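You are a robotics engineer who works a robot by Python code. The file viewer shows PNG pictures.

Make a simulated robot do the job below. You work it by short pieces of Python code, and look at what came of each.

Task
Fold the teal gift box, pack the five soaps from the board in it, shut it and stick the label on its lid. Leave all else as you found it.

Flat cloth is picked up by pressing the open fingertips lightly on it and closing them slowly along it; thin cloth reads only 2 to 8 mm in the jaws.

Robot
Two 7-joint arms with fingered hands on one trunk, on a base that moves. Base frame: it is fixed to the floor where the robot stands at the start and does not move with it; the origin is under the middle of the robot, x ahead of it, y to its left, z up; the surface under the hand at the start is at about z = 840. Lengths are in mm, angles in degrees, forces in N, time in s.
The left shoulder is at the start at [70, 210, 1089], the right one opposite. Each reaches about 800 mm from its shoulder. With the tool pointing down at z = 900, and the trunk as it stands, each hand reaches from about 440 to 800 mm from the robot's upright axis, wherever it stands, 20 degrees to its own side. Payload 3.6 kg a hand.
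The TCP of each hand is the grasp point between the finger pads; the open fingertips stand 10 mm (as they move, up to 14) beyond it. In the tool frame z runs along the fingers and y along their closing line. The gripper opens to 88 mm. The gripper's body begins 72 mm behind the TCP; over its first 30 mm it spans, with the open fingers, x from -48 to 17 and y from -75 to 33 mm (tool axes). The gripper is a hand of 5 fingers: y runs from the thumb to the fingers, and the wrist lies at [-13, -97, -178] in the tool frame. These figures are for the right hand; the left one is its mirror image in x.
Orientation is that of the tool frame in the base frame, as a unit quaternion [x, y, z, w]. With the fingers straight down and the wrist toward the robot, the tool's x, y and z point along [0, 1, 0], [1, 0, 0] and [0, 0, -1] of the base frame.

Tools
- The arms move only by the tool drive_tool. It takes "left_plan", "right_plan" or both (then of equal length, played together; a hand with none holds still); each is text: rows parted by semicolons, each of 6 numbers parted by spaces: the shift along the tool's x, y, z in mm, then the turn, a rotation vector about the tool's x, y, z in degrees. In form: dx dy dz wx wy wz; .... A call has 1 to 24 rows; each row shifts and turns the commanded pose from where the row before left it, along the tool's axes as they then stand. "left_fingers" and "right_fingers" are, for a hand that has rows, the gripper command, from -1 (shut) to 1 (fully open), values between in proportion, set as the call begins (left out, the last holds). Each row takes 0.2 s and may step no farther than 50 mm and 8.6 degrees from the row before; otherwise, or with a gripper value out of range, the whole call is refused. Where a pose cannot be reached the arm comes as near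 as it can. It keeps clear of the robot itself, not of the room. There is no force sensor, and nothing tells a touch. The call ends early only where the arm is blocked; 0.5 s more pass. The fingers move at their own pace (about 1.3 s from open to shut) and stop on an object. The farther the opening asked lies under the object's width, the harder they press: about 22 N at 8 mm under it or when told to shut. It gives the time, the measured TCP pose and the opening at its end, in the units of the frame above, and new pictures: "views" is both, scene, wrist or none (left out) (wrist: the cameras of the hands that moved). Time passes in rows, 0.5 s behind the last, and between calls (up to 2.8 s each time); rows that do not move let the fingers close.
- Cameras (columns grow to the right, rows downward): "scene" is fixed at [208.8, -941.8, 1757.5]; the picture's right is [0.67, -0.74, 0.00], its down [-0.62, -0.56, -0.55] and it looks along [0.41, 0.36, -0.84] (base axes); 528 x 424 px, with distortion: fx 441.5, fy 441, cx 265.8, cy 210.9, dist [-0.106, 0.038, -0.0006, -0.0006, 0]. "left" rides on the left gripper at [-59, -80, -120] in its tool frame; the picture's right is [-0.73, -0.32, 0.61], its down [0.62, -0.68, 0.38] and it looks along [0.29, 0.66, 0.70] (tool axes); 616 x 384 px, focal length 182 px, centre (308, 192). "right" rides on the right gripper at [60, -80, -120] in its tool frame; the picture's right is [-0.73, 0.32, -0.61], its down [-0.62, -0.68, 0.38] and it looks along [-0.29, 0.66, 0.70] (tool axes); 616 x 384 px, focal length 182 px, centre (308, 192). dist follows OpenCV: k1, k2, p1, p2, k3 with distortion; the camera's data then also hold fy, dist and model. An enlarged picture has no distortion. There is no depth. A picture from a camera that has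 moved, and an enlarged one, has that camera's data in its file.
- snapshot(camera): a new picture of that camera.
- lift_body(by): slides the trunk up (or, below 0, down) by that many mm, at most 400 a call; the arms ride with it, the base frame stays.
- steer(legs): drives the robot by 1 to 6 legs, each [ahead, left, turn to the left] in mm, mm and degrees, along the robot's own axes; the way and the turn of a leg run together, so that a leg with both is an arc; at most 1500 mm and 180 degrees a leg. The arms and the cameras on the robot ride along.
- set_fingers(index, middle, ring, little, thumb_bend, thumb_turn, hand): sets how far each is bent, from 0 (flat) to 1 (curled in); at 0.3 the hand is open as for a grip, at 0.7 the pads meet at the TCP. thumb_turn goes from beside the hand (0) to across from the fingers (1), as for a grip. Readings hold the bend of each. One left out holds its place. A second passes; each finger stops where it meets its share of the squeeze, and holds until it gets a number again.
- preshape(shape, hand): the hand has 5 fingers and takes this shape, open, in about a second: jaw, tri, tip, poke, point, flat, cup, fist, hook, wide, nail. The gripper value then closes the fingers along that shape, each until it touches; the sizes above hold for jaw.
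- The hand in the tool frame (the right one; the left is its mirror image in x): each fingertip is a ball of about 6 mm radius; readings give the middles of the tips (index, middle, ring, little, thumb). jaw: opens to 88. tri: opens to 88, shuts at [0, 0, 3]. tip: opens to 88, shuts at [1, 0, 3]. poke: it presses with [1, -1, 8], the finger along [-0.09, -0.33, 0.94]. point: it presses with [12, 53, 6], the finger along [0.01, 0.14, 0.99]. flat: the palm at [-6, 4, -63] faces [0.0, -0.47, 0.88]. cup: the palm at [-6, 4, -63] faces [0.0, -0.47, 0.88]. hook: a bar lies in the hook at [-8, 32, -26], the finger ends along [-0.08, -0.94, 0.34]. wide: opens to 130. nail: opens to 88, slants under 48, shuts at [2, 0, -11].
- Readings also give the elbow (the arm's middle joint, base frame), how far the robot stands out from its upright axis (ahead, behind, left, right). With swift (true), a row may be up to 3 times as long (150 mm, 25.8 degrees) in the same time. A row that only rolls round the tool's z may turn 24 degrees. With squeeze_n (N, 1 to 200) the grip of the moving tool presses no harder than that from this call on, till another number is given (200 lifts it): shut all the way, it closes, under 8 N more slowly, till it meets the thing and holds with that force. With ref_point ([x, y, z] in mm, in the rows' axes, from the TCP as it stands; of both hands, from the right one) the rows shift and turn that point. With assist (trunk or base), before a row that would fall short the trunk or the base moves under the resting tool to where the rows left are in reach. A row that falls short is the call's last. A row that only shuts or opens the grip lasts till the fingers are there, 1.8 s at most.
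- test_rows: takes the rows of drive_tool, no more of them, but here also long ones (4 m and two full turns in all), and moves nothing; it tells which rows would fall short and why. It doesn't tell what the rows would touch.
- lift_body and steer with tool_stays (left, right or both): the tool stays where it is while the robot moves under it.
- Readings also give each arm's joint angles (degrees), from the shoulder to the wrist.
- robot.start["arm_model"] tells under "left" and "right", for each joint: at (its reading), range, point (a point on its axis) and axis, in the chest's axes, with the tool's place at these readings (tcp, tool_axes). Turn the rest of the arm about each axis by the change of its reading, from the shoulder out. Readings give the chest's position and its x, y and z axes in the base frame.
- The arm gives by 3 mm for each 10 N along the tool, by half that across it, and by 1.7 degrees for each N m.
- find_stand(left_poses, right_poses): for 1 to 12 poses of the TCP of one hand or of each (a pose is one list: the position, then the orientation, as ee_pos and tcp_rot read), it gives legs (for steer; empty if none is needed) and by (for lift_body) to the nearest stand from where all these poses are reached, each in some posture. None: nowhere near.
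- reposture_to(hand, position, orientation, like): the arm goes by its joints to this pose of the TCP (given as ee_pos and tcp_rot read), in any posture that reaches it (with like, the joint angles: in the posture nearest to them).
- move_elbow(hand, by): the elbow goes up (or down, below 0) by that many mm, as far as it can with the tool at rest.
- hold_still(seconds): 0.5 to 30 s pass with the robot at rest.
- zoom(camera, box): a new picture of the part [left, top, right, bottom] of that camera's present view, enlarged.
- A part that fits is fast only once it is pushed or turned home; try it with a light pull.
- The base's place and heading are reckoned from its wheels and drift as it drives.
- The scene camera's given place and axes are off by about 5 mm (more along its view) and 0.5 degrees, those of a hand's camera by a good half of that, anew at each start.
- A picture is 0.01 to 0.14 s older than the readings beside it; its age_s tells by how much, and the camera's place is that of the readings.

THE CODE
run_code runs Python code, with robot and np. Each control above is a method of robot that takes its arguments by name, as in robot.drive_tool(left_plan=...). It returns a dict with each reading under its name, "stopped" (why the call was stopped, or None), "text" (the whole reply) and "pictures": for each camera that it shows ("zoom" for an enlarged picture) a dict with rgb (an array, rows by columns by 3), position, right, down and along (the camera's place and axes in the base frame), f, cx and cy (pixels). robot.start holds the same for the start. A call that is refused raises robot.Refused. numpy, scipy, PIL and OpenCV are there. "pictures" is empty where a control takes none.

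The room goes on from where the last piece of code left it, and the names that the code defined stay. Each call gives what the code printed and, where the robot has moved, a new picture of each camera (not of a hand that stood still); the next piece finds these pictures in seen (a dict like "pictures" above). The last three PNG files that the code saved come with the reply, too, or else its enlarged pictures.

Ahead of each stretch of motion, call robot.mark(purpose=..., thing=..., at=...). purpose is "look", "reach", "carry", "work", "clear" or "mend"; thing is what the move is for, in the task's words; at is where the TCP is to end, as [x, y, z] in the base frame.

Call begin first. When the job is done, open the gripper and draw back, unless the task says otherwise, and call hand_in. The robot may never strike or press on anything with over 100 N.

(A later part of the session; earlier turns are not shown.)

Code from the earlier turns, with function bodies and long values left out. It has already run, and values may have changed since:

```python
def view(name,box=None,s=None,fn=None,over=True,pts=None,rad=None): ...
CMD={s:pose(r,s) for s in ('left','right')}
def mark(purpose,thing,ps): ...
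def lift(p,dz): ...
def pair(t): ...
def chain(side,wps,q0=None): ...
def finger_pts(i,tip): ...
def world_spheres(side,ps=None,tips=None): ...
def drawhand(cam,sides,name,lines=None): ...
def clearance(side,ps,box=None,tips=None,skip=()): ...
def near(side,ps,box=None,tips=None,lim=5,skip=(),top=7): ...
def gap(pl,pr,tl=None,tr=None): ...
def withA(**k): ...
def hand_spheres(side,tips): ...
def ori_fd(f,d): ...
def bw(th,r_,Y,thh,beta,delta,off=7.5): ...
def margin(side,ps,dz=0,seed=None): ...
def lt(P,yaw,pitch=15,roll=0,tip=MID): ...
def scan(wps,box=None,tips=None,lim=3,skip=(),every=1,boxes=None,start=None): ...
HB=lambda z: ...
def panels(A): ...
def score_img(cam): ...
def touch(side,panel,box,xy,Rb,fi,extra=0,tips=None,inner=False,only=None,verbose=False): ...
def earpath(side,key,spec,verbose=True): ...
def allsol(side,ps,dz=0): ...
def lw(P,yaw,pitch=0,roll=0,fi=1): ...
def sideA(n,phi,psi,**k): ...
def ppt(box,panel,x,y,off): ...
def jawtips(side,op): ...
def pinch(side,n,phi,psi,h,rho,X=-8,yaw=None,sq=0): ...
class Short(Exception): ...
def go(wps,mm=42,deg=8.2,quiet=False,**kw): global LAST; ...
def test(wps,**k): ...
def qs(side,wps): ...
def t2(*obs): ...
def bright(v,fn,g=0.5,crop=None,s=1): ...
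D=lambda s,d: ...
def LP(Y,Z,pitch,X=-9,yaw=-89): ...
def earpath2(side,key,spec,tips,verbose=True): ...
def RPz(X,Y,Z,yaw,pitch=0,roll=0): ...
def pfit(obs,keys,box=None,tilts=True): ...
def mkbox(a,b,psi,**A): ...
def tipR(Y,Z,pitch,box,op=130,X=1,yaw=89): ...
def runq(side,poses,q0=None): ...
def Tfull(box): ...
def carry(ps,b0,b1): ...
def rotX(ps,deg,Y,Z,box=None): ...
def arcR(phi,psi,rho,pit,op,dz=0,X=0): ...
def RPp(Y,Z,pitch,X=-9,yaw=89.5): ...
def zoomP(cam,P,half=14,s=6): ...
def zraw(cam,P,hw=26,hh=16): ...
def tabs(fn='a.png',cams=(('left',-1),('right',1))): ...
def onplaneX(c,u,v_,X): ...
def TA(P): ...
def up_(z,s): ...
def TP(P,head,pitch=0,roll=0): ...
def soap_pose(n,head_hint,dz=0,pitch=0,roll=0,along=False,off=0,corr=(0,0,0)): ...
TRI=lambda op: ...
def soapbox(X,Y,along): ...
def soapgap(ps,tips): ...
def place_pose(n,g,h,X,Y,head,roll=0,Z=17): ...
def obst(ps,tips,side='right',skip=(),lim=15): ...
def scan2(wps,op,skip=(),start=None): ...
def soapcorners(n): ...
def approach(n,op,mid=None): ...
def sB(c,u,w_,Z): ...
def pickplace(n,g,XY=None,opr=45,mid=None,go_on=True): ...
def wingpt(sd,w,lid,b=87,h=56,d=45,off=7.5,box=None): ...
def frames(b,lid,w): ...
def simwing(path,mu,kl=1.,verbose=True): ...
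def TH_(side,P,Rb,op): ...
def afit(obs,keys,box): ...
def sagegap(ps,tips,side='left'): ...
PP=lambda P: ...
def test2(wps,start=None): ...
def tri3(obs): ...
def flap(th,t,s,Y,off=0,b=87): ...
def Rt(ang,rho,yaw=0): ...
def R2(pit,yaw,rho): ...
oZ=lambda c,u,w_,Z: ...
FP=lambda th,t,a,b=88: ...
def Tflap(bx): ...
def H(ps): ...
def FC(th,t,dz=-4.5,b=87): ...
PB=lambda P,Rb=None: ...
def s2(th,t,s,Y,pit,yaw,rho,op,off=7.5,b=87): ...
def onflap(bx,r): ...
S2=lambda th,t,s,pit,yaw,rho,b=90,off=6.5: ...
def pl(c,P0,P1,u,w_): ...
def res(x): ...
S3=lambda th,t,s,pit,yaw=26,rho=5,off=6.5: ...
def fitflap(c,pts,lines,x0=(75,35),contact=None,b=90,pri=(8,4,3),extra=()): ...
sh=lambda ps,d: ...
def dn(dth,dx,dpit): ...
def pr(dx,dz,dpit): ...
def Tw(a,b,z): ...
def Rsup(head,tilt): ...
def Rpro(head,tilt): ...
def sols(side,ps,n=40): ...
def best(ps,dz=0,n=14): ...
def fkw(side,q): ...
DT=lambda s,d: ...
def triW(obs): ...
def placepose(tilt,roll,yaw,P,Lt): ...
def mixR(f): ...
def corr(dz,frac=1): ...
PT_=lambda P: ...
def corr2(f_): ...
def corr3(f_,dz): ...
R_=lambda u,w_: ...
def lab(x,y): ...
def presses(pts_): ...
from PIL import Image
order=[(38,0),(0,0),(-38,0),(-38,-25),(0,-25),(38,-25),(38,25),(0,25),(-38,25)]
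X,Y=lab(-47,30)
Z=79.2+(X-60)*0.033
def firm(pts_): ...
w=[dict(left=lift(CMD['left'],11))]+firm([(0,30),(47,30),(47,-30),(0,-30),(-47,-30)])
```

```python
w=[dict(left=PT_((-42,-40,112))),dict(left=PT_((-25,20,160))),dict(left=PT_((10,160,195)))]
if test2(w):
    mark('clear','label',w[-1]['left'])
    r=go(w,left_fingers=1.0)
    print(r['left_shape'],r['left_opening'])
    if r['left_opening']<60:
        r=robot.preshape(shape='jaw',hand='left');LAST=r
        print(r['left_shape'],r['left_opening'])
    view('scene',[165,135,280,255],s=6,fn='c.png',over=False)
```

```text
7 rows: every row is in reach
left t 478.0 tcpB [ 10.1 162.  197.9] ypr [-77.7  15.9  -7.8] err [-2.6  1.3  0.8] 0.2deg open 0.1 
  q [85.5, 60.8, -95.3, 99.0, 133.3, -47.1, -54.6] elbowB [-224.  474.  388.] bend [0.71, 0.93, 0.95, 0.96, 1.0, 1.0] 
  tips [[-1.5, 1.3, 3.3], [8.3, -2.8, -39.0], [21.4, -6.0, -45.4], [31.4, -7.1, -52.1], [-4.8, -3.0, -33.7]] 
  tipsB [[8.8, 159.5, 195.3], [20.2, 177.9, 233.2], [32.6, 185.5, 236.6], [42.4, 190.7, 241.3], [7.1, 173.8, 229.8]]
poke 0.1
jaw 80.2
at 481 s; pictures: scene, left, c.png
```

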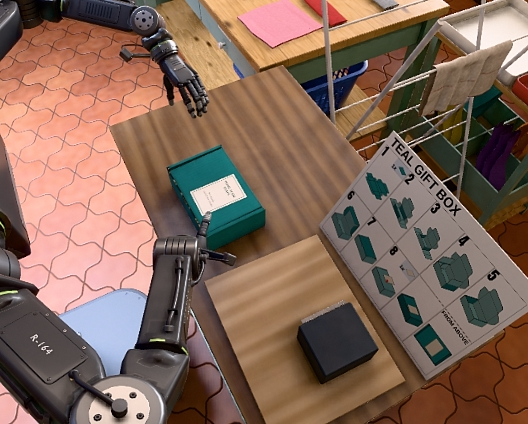

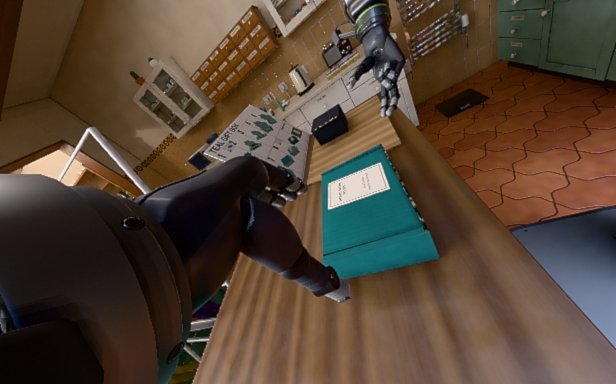

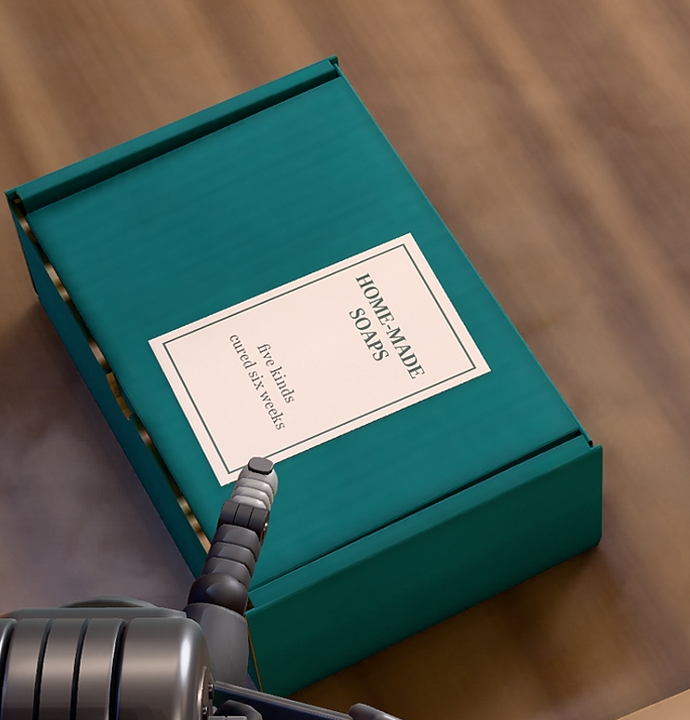

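```python
r=robot.snapshot(camera='scene')
a=robot.start['pictures']['scene']['rgb'];b=r['pictures']['scene']['rgb']
Image.fromarray(np.hstack([a,b])).resize((1584,636),Image.LANCZOS).save('cmp.png')
zl=robot.zoom(camera='left',box=[300,130,460,290])['pictures']['zoom']['rgb']
zr=robot.zoom(camera='right',box=[150,150,320,320])['pictures']['zoom']['rgb']
Image.fromarray(zl).save('zl.png');Image.fromarray(zr).save('zr.png')
print(r['text'][:900])
```

```text
taken
at 484 s; pictures: cmp.png, zl.png, zr.png
```

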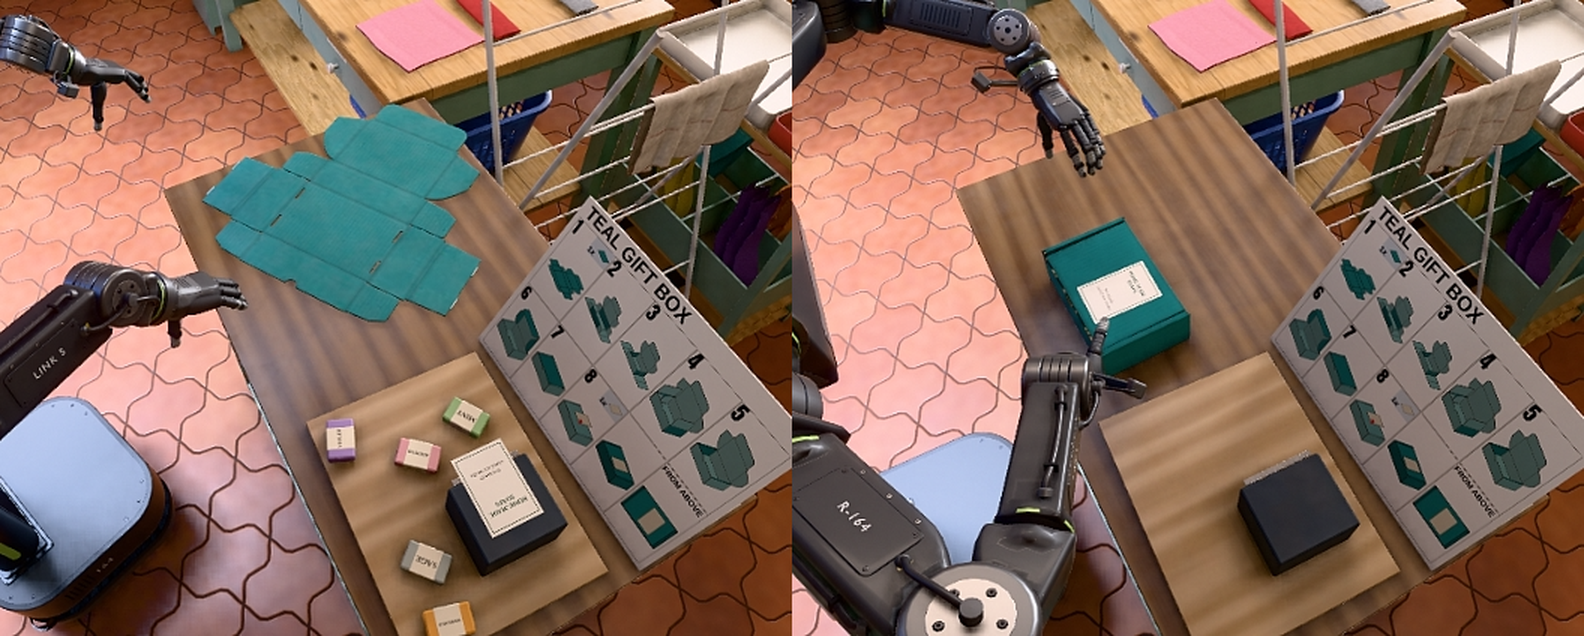

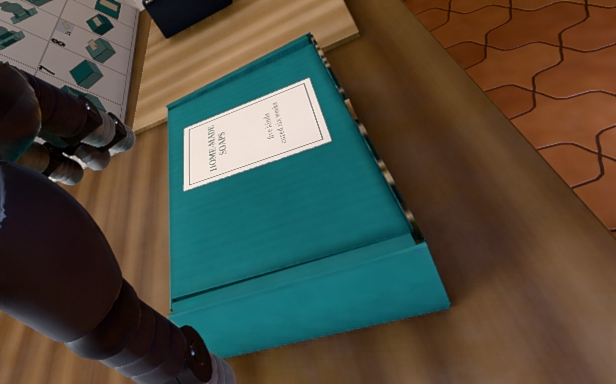

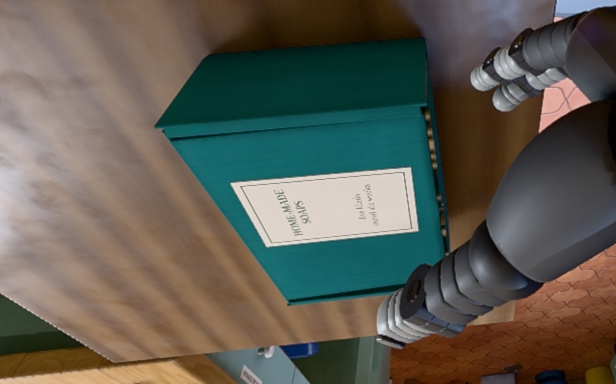

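Request:
hand_in()

```text
Handed in.
```

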